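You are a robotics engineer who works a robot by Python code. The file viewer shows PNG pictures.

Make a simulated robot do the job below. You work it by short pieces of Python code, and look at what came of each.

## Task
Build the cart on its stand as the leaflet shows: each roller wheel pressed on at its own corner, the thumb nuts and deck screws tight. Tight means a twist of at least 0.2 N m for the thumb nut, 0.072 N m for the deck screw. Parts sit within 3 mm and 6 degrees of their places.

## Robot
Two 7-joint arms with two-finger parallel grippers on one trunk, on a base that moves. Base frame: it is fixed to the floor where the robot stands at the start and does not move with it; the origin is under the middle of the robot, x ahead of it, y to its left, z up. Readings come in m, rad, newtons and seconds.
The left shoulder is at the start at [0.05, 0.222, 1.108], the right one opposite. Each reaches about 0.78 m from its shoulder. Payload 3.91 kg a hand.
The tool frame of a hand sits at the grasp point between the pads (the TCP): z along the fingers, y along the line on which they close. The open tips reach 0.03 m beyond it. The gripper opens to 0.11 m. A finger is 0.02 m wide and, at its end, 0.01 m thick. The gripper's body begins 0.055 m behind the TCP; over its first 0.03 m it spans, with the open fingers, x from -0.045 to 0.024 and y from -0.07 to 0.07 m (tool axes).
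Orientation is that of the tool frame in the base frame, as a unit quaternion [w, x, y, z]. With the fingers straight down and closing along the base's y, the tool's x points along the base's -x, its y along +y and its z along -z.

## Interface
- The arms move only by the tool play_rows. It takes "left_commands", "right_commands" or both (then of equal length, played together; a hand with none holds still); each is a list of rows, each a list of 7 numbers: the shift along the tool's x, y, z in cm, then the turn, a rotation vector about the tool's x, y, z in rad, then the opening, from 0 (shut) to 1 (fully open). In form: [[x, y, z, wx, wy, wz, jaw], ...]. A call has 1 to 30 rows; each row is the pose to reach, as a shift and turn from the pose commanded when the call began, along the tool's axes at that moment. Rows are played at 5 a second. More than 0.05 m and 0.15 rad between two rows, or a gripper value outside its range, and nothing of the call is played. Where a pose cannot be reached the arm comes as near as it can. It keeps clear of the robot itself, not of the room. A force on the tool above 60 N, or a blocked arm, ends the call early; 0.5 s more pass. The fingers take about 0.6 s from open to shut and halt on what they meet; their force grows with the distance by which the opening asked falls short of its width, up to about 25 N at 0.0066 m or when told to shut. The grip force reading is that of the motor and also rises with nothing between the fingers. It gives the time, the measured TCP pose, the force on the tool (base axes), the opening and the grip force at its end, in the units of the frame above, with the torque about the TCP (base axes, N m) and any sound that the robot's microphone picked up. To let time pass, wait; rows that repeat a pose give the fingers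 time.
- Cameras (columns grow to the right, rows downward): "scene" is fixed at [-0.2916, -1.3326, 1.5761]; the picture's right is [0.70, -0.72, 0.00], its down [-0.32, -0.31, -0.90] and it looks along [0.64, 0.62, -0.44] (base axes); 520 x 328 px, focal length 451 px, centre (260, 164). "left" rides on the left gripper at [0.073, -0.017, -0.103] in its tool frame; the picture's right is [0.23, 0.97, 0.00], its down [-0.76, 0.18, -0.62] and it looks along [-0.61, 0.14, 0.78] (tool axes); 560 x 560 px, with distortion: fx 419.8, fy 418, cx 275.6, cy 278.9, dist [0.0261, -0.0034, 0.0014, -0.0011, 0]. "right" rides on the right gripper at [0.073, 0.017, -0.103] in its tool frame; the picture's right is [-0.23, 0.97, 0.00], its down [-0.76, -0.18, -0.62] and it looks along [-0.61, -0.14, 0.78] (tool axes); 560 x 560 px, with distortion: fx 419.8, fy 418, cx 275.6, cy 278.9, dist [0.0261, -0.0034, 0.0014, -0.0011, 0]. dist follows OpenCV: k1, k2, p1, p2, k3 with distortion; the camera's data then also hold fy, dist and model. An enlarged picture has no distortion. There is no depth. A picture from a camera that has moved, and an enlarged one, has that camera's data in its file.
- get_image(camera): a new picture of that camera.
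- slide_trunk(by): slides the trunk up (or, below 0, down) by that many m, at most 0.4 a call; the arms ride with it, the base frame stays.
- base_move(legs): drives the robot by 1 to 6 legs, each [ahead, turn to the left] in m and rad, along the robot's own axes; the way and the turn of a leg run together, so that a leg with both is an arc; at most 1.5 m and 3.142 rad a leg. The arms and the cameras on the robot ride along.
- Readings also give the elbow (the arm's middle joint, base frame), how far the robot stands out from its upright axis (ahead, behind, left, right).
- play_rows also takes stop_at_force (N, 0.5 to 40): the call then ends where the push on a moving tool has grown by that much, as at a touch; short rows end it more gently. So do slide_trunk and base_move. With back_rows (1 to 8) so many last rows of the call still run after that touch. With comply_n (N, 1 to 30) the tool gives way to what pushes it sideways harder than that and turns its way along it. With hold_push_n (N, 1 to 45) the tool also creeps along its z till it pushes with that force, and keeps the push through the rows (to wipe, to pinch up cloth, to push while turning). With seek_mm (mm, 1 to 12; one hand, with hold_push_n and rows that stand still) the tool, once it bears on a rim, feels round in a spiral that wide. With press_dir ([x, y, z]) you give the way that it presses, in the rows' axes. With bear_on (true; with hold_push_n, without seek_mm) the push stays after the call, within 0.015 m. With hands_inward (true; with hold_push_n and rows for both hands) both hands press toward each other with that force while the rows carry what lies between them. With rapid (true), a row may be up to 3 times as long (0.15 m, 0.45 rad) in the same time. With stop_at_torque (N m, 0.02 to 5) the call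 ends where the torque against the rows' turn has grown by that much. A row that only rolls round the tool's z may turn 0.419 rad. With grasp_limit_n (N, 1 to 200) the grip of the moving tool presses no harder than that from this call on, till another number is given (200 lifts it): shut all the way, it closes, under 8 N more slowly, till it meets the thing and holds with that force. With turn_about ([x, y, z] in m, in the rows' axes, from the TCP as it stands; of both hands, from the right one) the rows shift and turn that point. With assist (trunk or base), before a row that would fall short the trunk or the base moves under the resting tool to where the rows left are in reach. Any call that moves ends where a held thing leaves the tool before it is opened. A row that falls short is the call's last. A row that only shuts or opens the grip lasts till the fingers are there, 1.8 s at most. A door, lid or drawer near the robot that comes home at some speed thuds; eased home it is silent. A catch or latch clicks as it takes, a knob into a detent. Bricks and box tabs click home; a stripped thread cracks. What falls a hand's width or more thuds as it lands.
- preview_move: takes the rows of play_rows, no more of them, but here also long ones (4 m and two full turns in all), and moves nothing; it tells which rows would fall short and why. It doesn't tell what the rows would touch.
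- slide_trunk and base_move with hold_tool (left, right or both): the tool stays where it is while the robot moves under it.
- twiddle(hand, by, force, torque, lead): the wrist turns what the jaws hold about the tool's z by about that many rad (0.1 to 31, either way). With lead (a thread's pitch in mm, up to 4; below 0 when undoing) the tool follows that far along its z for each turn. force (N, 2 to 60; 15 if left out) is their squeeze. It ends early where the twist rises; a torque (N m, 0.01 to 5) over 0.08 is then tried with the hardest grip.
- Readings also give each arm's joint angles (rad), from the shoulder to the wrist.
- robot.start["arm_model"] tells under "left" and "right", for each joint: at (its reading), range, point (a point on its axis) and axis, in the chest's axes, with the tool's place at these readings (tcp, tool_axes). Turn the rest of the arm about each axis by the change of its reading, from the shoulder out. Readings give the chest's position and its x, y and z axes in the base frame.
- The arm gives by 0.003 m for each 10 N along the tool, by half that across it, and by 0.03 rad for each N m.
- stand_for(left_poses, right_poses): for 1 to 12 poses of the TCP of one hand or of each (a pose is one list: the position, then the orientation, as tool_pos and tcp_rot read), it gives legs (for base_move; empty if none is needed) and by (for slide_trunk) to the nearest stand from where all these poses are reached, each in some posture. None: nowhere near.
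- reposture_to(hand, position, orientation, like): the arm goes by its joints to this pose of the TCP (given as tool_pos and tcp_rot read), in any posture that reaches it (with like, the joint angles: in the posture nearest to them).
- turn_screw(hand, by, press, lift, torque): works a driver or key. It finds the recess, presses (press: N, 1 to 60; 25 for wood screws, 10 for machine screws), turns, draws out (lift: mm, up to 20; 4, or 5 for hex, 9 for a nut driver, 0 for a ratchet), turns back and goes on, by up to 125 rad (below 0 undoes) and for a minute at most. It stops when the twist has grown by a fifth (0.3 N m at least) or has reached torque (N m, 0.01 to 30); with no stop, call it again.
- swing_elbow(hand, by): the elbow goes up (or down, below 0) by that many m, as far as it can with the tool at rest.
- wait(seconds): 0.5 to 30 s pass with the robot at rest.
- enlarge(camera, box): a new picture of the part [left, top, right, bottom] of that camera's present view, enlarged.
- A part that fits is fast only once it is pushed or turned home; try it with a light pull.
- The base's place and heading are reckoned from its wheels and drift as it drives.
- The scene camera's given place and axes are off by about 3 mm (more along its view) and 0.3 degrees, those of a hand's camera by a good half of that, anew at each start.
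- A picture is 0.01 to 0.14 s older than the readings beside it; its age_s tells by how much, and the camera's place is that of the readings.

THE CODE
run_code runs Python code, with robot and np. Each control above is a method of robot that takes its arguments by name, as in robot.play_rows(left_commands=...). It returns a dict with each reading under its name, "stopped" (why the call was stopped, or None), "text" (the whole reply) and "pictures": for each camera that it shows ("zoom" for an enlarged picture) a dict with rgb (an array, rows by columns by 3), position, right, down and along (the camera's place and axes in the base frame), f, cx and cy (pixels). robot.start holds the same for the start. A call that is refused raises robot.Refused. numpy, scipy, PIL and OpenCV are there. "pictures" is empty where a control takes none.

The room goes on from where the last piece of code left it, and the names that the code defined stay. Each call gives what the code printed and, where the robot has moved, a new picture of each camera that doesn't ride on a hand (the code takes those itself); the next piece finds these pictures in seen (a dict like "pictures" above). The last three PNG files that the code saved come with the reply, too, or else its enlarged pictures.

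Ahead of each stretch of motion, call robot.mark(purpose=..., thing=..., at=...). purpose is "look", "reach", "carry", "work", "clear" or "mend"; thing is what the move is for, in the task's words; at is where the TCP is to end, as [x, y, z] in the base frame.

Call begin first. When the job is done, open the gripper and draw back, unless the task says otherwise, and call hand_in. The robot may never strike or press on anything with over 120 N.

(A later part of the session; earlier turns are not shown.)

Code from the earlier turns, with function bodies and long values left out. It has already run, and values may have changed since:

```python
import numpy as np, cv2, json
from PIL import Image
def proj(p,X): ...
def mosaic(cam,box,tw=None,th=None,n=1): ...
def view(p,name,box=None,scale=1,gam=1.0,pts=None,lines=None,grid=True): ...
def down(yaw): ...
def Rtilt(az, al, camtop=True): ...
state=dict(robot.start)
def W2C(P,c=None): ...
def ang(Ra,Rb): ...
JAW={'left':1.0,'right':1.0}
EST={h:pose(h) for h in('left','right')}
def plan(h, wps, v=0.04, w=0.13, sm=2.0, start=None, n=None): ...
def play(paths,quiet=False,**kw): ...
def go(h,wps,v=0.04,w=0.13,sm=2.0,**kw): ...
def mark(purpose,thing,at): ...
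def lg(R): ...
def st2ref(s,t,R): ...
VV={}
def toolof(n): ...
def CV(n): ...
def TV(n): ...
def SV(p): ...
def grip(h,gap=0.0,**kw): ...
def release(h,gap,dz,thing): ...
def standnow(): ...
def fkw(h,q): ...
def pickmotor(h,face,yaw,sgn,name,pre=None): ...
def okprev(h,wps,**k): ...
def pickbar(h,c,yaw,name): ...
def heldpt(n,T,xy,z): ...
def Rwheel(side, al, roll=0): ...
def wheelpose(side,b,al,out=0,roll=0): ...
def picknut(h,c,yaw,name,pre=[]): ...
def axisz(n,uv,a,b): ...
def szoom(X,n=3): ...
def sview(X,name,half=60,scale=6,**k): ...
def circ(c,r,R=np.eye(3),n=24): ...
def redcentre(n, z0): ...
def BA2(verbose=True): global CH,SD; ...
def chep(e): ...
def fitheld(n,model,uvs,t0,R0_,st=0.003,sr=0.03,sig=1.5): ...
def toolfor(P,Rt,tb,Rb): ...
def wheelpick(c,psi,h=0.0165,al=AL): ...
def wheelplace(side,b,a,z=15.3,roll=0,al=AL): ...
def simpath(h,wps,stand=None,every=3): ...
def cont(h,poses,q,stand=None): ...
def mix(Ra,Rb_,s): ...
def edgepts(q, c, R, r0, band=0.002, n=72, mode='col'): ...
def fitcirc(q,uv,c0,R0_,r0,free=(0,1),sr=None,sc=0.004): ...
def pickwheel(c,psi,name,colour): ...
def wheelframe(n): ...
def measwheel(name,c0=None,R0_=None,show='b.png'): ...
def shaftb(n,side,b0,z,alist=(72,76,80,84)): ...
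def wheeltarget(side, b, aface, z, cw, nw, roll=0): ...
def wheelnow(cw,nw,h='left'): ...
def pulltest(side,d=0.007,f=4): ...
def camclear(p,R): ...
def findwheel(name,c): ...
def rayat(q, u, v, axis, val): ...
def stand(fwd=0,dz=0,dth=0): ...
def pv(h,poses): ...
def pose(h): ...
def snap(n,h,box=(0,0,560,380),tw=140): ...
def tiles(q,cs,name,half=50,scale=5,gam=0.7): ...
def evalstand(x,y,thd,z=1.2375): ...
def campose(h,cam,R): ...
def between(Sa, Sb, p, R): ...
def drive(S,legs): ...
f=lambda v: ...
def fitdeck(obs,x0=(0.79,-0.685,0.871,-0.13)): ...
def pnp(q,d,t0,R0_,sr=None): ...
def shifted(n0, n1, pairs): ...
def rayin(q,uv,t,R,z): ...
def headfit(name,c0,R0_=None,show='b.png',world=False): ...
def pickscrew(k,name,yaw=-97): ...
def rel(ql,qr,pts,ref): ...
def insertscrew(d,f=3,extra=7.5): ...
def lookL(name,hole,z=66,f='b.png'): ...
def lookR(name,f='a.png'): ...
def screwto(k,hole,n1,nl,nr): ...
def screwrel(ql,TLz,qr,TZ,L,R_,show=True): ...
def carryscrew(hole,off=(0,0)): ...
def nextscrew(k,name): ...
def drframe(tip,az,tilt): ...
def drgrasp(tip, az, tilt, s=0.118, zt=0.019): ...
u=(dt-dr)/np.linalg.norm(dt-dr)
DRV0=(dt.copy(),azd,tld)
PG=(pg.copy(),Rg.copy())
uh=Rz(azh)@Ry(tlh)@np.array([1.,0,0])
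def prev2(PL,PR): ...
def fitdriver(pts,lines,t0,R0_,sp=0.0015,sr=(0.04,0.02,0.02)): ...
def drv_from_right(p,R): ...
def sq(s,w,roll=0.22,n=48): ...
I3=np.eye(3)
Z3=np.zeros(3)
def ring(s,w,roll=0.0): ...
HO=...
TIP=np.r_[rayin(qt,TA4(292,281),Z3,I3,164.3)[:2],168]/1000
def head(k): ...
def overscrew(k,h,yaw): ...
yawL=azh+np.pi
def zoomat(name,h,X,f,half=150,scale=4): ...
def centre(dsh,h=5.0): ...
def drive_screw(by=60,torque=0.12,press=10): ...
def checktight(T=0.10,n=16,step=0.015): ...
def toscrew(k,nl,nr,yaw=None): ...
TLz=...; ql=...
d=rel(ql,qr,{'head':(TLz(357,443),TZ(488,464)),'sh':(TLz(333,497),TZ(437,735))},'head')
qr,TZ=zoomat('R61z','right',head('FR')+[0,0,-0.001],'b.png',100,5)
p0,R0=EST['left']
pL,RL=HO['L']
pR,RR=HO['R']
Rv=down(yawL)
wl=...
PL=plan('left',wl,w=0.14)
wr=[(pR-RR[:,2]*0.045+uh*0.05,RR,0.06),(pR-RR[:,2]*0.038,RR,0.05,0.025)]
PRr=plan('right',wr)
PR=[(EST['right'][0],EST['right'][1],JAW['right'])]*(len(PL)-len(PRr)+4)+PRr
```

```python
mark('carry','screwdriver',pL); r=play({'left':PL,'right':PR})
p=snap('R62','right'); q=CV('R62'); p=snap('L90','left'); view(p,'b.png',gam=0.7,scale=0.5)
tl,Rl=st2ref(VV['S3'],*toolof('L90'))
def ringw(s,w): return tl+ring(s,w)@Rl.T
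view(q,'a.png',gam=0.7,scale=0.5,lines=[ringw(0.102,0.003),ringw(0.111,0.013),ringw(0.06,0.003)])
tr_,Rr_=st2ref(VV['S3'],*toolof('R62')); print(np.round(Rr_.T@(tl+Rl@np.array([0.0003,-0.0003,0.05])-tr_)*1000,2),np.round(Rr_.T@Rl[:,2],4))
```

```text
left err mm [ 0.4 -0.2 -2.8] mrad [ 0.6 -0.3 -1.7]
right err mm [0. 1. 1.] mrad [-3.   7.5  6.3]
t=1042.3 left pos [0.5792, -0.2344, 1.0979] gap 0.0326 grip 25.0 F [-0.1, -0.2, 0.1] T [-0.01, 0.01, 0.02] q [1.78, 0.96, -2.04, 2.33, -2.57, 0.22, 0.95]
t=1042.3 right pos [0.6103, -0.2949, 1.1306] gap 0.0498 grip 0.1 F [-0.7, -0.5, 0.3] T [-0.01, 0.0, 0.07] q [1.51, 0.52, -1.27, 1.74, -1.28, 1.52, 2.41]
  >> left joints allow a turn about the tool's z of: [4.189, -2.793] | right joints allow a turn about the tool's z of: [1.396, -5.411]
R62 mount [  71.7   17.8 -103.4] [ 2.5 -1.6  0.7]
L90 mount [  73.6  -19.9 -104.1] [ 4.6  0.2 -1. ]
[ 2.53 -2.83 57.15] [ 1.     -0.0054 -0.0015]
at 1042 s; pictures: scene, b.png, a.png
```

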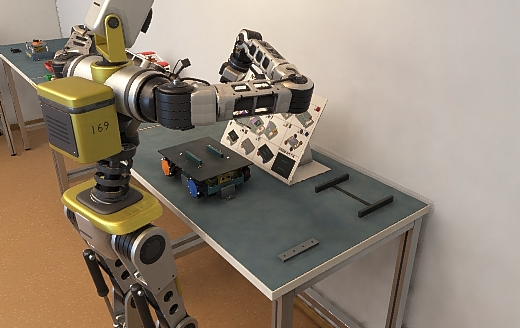

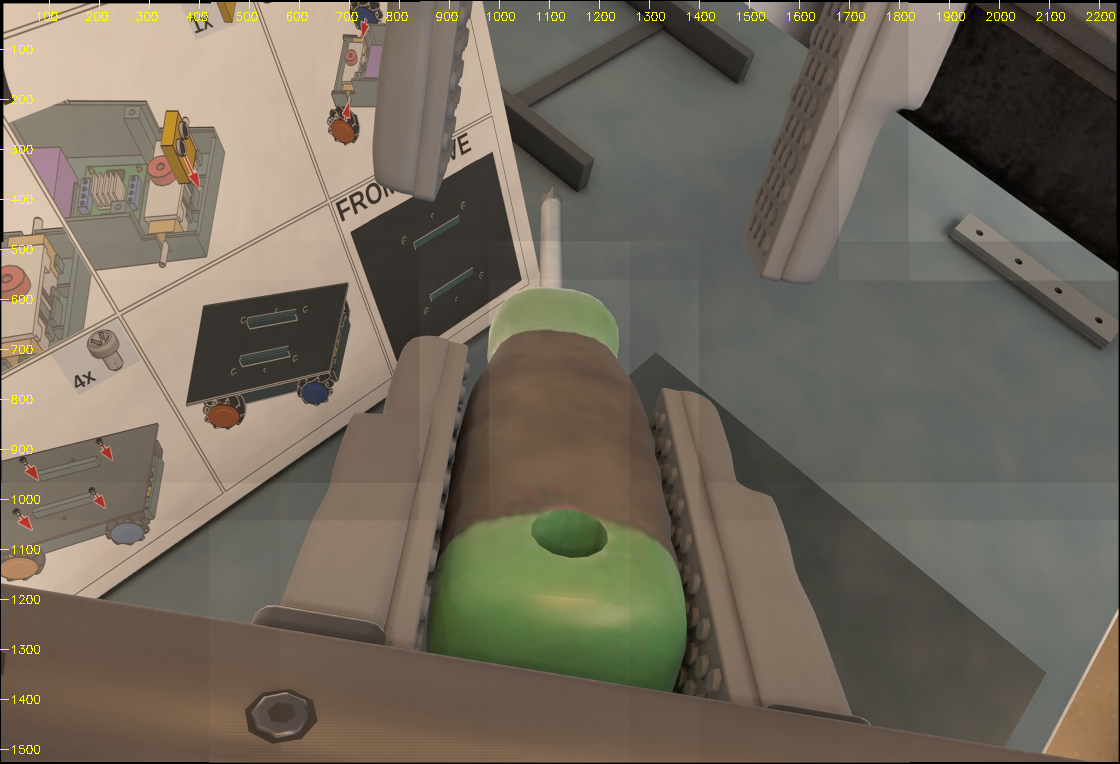

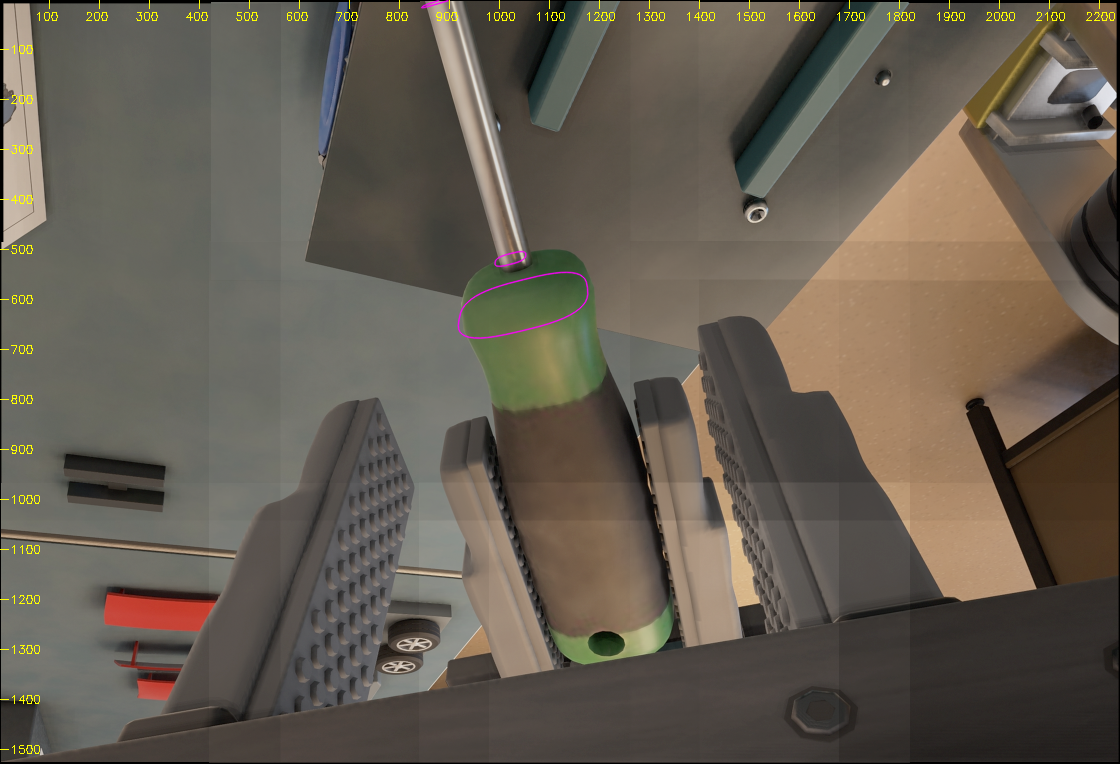

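```python
print(state['time'],state['left_finger_gap'],state['right_finger_gap'])
qt=TV('R62'); print('root',np.round(rayin(qt,(1028,530),Z3,I3,57.7),2),'hole',np.round(rayin(qt,(1213,1288),Z3,I3,57.7-13.3),2))
root=rayin(qt,(1028,530),Z3,I3,57.7)
p0,R0=EST['right']; pg2=p0+R0@np.array([root[0]-15.9,root[1],57.7-20.5])/1000
wr=[(pg2-R0[:,2]*0.01,R0,None,0.012),(pg2,R0,None,0.006)]
if abs(root[1])<5 and abs(root[0]-15.9)<6 and okprev('right',wr):
    mark('reach','screwdriver',pg2); r=go('right',wr,sm=1,stop_at_force=4)
    if not r['stopped']:
        r=grip('right',0); print(state['left_ft_force'])
        p=snap('R63','right'); view(p,'a.png',[500,0,1700,1500],gam=0.7,scale=0.6)
        if 0.023<state['right_finger_gap']<0.030:
            mark('clear','screwdriver',EST['left'][0]); r=grip('left',0.05)
            p=snap('R64','right'); view(p,'b.png',[500,0,1700,1500],gam=0.7,scale=0.6)
            p=snap('L91','left'); qt=TV('L91'); TA4=tiles(qt,[proj(qt,np.array([0,0,0.1643]))[0]],'c.png',half=60,scale=5)
```

```text
1042.3 0.0326 0.0498
root [17.1  -2.25 57.7 ] hole [-72.65  -2.54  44.4 ]
6 rows: every row is in reach
right err mm [-0.9  1.   1.5] mrad [-3.   7.5  6.3]
t=1044.3 right pos [0.6048, -0.2808, 1.0968] gap 0.0498 grip 0.0 F [0.1, -0.1, 0.0] T [-0.01, 0.01, 0.0] q [1.46, 0.5, -1.32, 1.75, -1.34, 1.46, 2.42]
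  >> right joints allow a turn about the tool's z of: [0.524, -5.411]
right err mm [-1.2  1.   1.3] mrad [-3.   7.5  6.3]
t=1045.2 right pos [0.6045, -0.2808, 1.0966] gap 0.026 grip 25.0 F [-0.3, 0.4, 0.6] T [0.0, 0.01, 0.0] q [1.46, 0.5, -1.32, 1.75, -1.34, 1.46, 2.42]
  >> right joints allow a turn about the tool's z of: [0.524, -5.411]
[0.2, -0.2, -2.3]
R63 mount [  72.2   16.1 -104.2] [ 1.9 -1.2  0.2]
left err mm [ 0.5 -0.2 -2.7] mrad [ 0.2 -2.   1.2]
t=1045.8 left pos [0.5793, -0.2344, 1.098] gap 0.0505 grip 0.1 F [-1.1, 0.1, 0.7] T [0.0, 0.01, -0.01] q [1.78, 0.96, -2.04, 2.33, -2.57, 0.23, 0.95]
  >> left joints allow a turn about the tool's z of: [4.189, -2.793]
R64 mount [  72.1   16.1 -104. ] [ 2.2 -1.8  0.2]
L91 mount [  73.7  -20.1 -103.9] [2.8 1.8 0.1]
at 1046 s; pictures: scene, a.png, b.png, c.png
```

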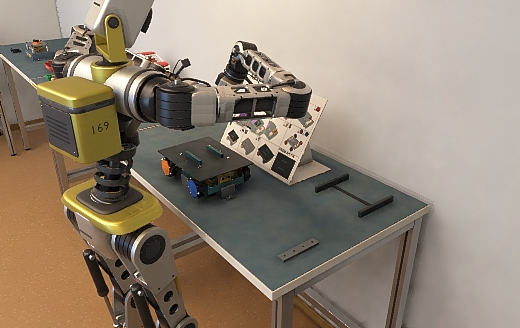

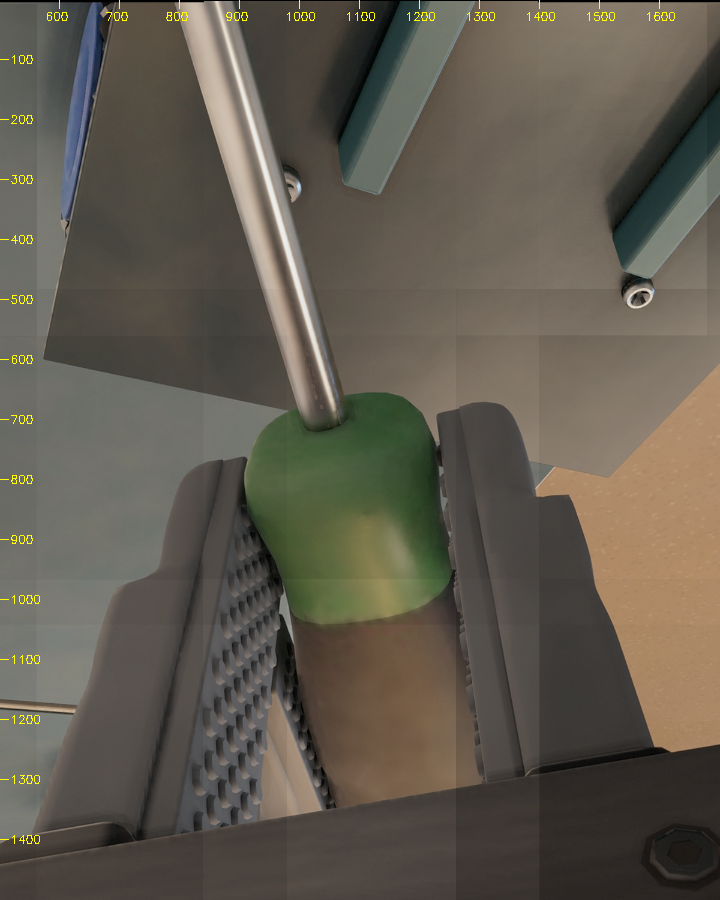

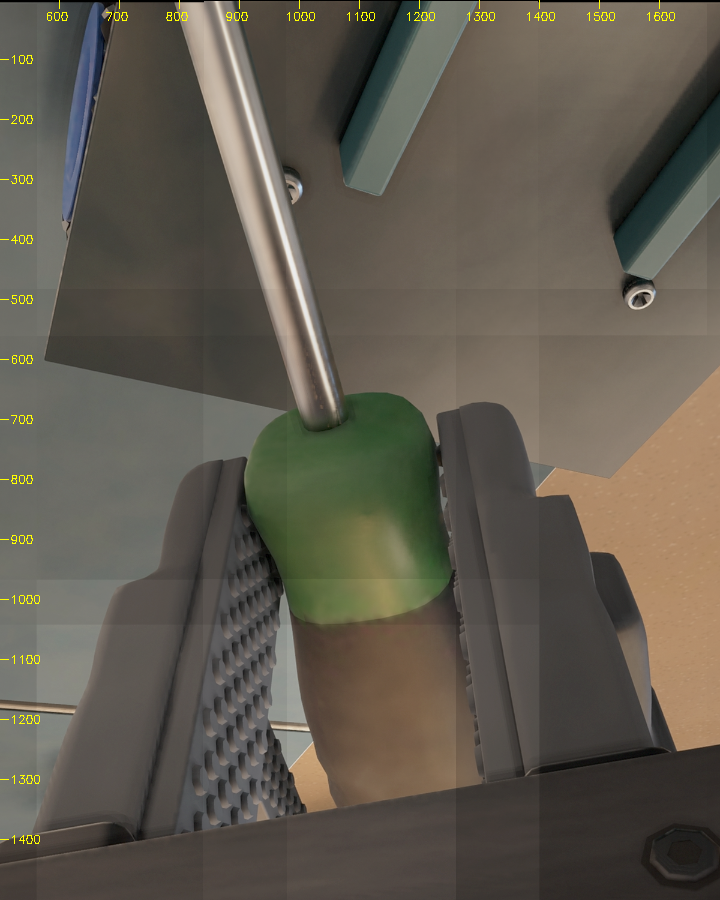

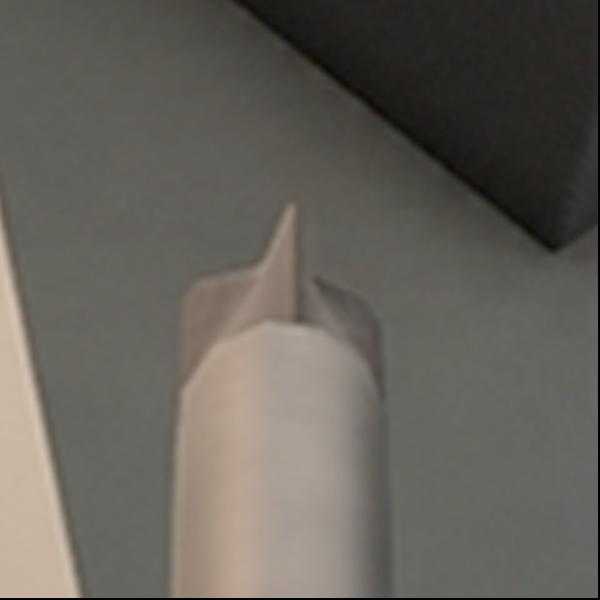

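```python
pl0,Rl0=EST['left']; p0,R0=EST['right']; pg,Rg=PG
wl=[(pl0-Rl0[:,2]*0.08,Rl0,None,0.025),(np.array([0.555,-0.02,1.14]),Rtilt(np.radians(-80),np.radians(68)),0.09)]
wr=[(np.array([0.565,-0.44,1.06]),mix(R0,Rg,0.45)),(pg+[0,0,0.08],mix(R0,Rg,0.95)),(pg+[0,0,0.016],Rg,None,0.02)]
PL=plan('left',wl); PR=[(p0,R0,JAW['right'])]*4+plan('right',wr)
print([tuple(np.round(W2C(p+R@np.array([0.12,0,0.0205]))*1000).astype(int).tolist()) for p,R,_ in PR][4:])
if prev2(PL,PR):
    mark('carry','screwdriver',pg); r=play({'left':PL,'right':PR})
    r=go('right',[(pg+[0,0,0.006],Rg,None,0.004),(pg+[0,0,-0.003],Rg,None,0.002)],sm=1,stop_at_force=2.5)
    print('above pick pose mm',np.round((pose('right')[0]-pg)*1000,1))
    p=snap('R65','right'); view(p,'a.png',[500,0,1700,1500],gam=0.7,scale=0.6)
    z=szoom(DRV0[0]-u*0.12 if np.ndim(u) else pg); view(z,'b.png',gam=0.6,scale=1.5)
```

```text
[(136, -83, 147), (143, -94, 144), (151, -108, 141), (158, -120, 139), (163, -132, 136), (167, -143, 134), (169, -153, 132), (170, -161, 128), (170, -164, 120), (169, -165, 110), (166, -167, 101), (162, -169, 91), (155, -171, 82), (148, -175, 72), (139, -179, 62), (132, -181, 48), (128, -180, 30), (125, -178, 11), (123, -177, -3), (123, -176, -8)]
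24 every row is in reach
left err mm [ 0.6  0.  -1.1] mrad [ 5.8 -0.5  0.9]
right err mm [-0.6  0.4  0.6] mrad [-2.5  2.8  4.9]
t=1053.0 left pos [0.5622, -0.0189, 1.1389] gap 0.0904 grip 0.0 F [0.0, 0.6, -0.2] T [0.01, 0.0, 0.0] q [1.42, 1.5, -1.49, 1.9, -0.43, 1.11, -1.44]
t=1053.0 right pos [0.5465, -0.5532, 0.8996] gap 0.026 grip 24.9 F [0.5, -0.1, -0.4] T [-0.01, -0.01, -0.01] q [1.05, 1.2, -1.51, 2.13, -1.95, 1.38, 0.22]
  >> left joints allow a turn about the tool's z of: [1.571, -4.363] | right joints allow a turn about the tool's z of: [2.793, -3.142]
right err mm [-0.4  0.1  4.1] mrad [-2.5  2.8  4.9]
STOPPED stopped in row 8 (right hand): the force on the tool changed by as much as was asked; the commanded pose now lies on the row's line, as far along as the tool got
t=1055.2 right pos [0.5467, -0.5535, 0.8841] gap 0.026 grip 24.4 F [0.1, -0.2, 0.3] T [-0.01, -0.02, 0.0] q [1.05, 1.18, -1.57, 2.1, -1.98, 1.34, 0.22]
  >> right joints allow a turn about the tool's z of: [2.793, -3.316] | stopped in row 8 (right hand): the force on the tool changed by as much as was asked; the commanded pose now lies on the row's line, as far along as the tool got
above pick pose mm [-0.4  0.1  1.1]
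R65 mount [  73.4   17.1 -103.7] [ 0.6 -0.5  0.2]
at 1055 s; pictures: scene, a.png, b.png
```

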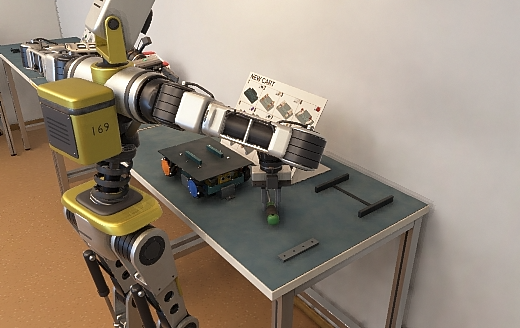

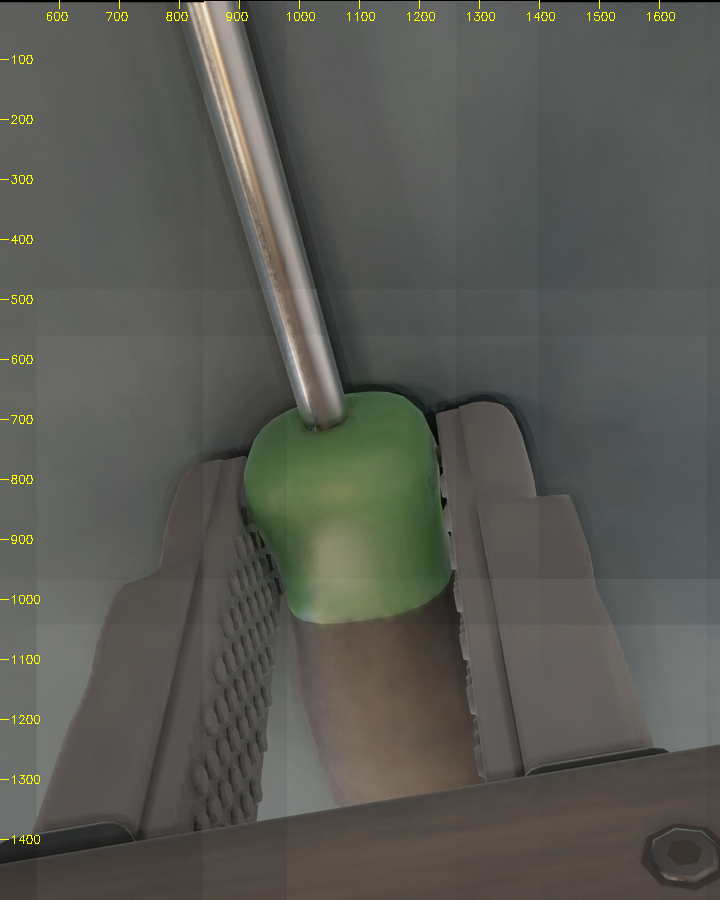

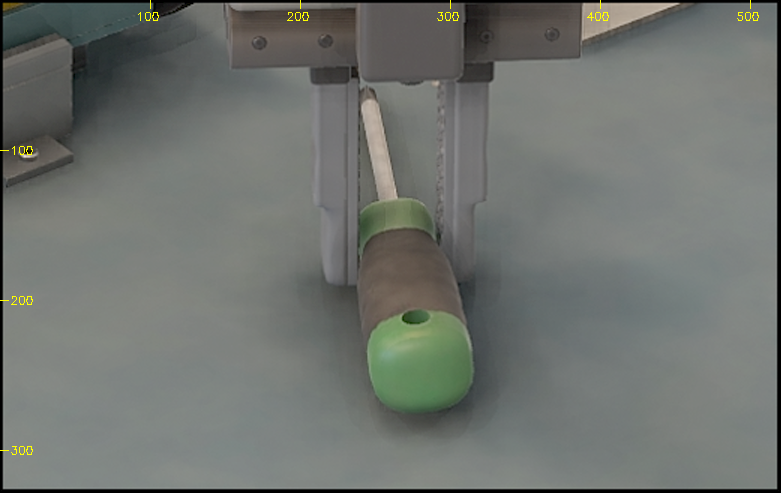

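```python
p0,R0=EST['right']; pend=np.array([0.53,-0.61,1.06])
mark('clear','screwdriver',pend)
play({'right':[(p0,R0,0.036/0.11)]},quiet=True)
wr=[(p0+[0,0,0.035],R0,0.05,0.015),(p0+[0,0,0.09],R0,0.08),(pend,down(np.radians(-125)),0.09)]
if okprev('right',wr): r=go('right',wr)
p=snap('R66','right'); q=CV('R66')
o,Rdv=drframe(*DRV0); view(q,'a.png',gam=0.7,scale=0.5,lines=[o+sq(s,w)@Rdv.T for s,w in((0.193,0.016),(0.111,0.013),(0.004,0.003))])
p=snap('L92','left'); view(p,'b.png',gam=0.7,scale=0.5)
z=SV(mosaic('scene',[140,120,400,290],n=2)) if False else None
pic=robot.enlarge(camera='scene',box=[140,110,410,280])['pictures']['zoom']; Image.fromarray(np.asarray(pic['rgb']).astype(np.uint8)).resize((1300,818),Image.BICUBIC).save('c.png')
```

```text
9 rows: every row is in reach
right err mm [-1.5  0.3  0.3] mrad [ 0.8  2.7 -2.2]
t=1057.9 right pos [0.5277, -0.6082, 1.0603] gap 0.0901 grip 0.0 F [0.4, 0.0, -1.1] T [0.0, -0.03, 0.01] q [1.33, 1.55, -1.26, 2.31, -1.52, 1.63, -0.11]
  >> right joints allow a turn about the tool's z of: [2.967, -2.793]
R66 mount [  72.3   15.7 -102.8] [ 2.1  1.7 -2.8]
L92 mount [  72.6  -18.3 -104.6] [2.4 1.  0.5]
at 1058 s; pictures: scene, a.png, b.png, c.png
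```

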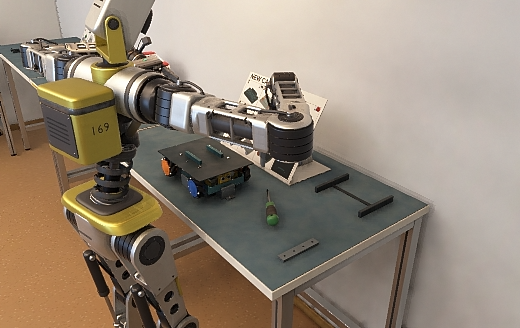

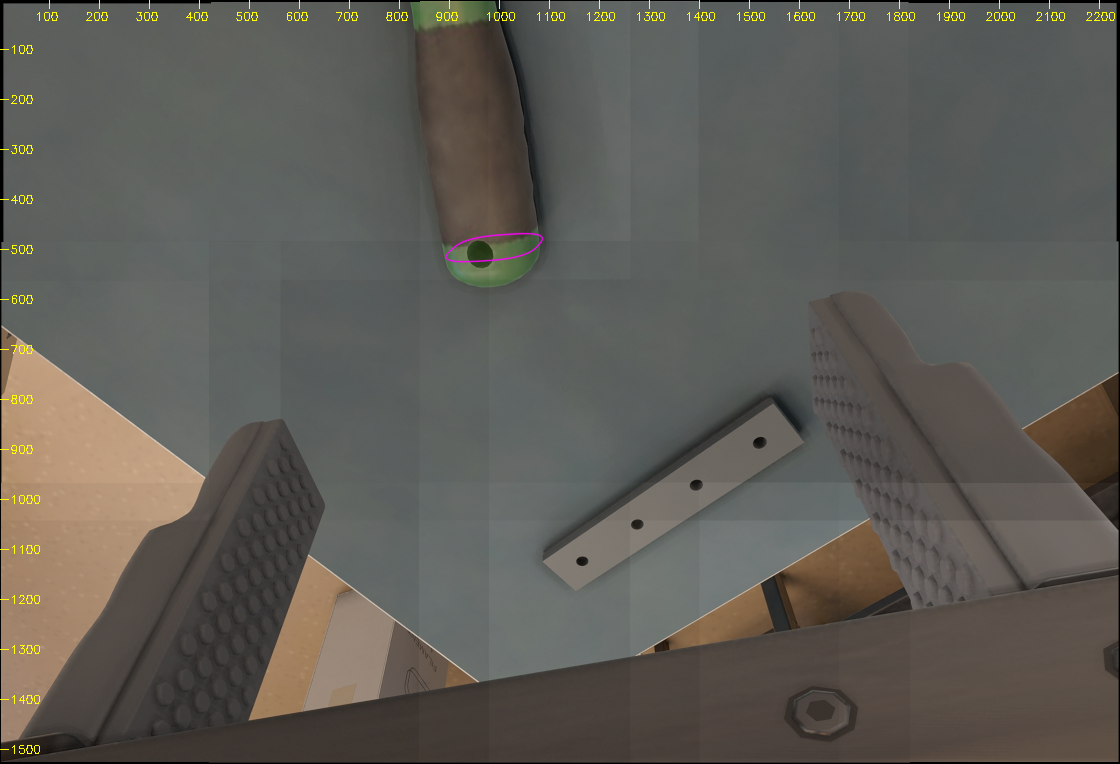

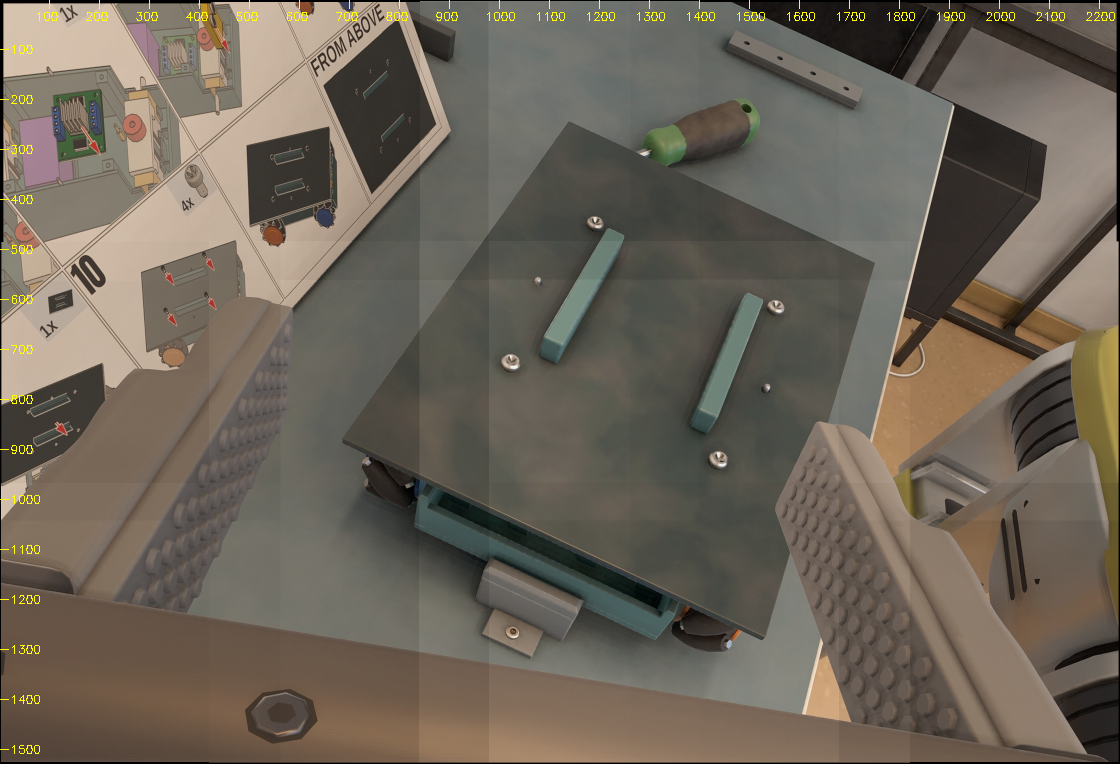

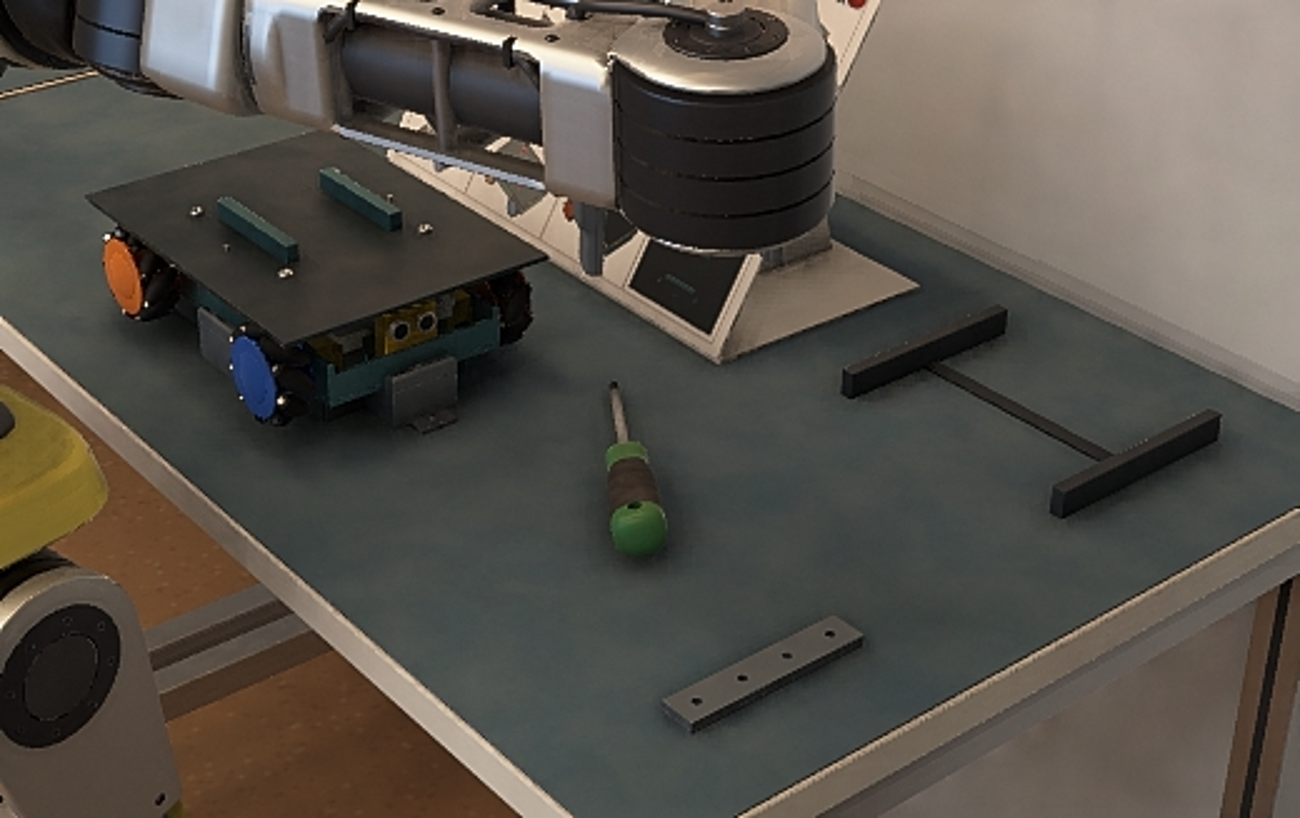

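Request:
hand_in()

```text
Handed in.
```

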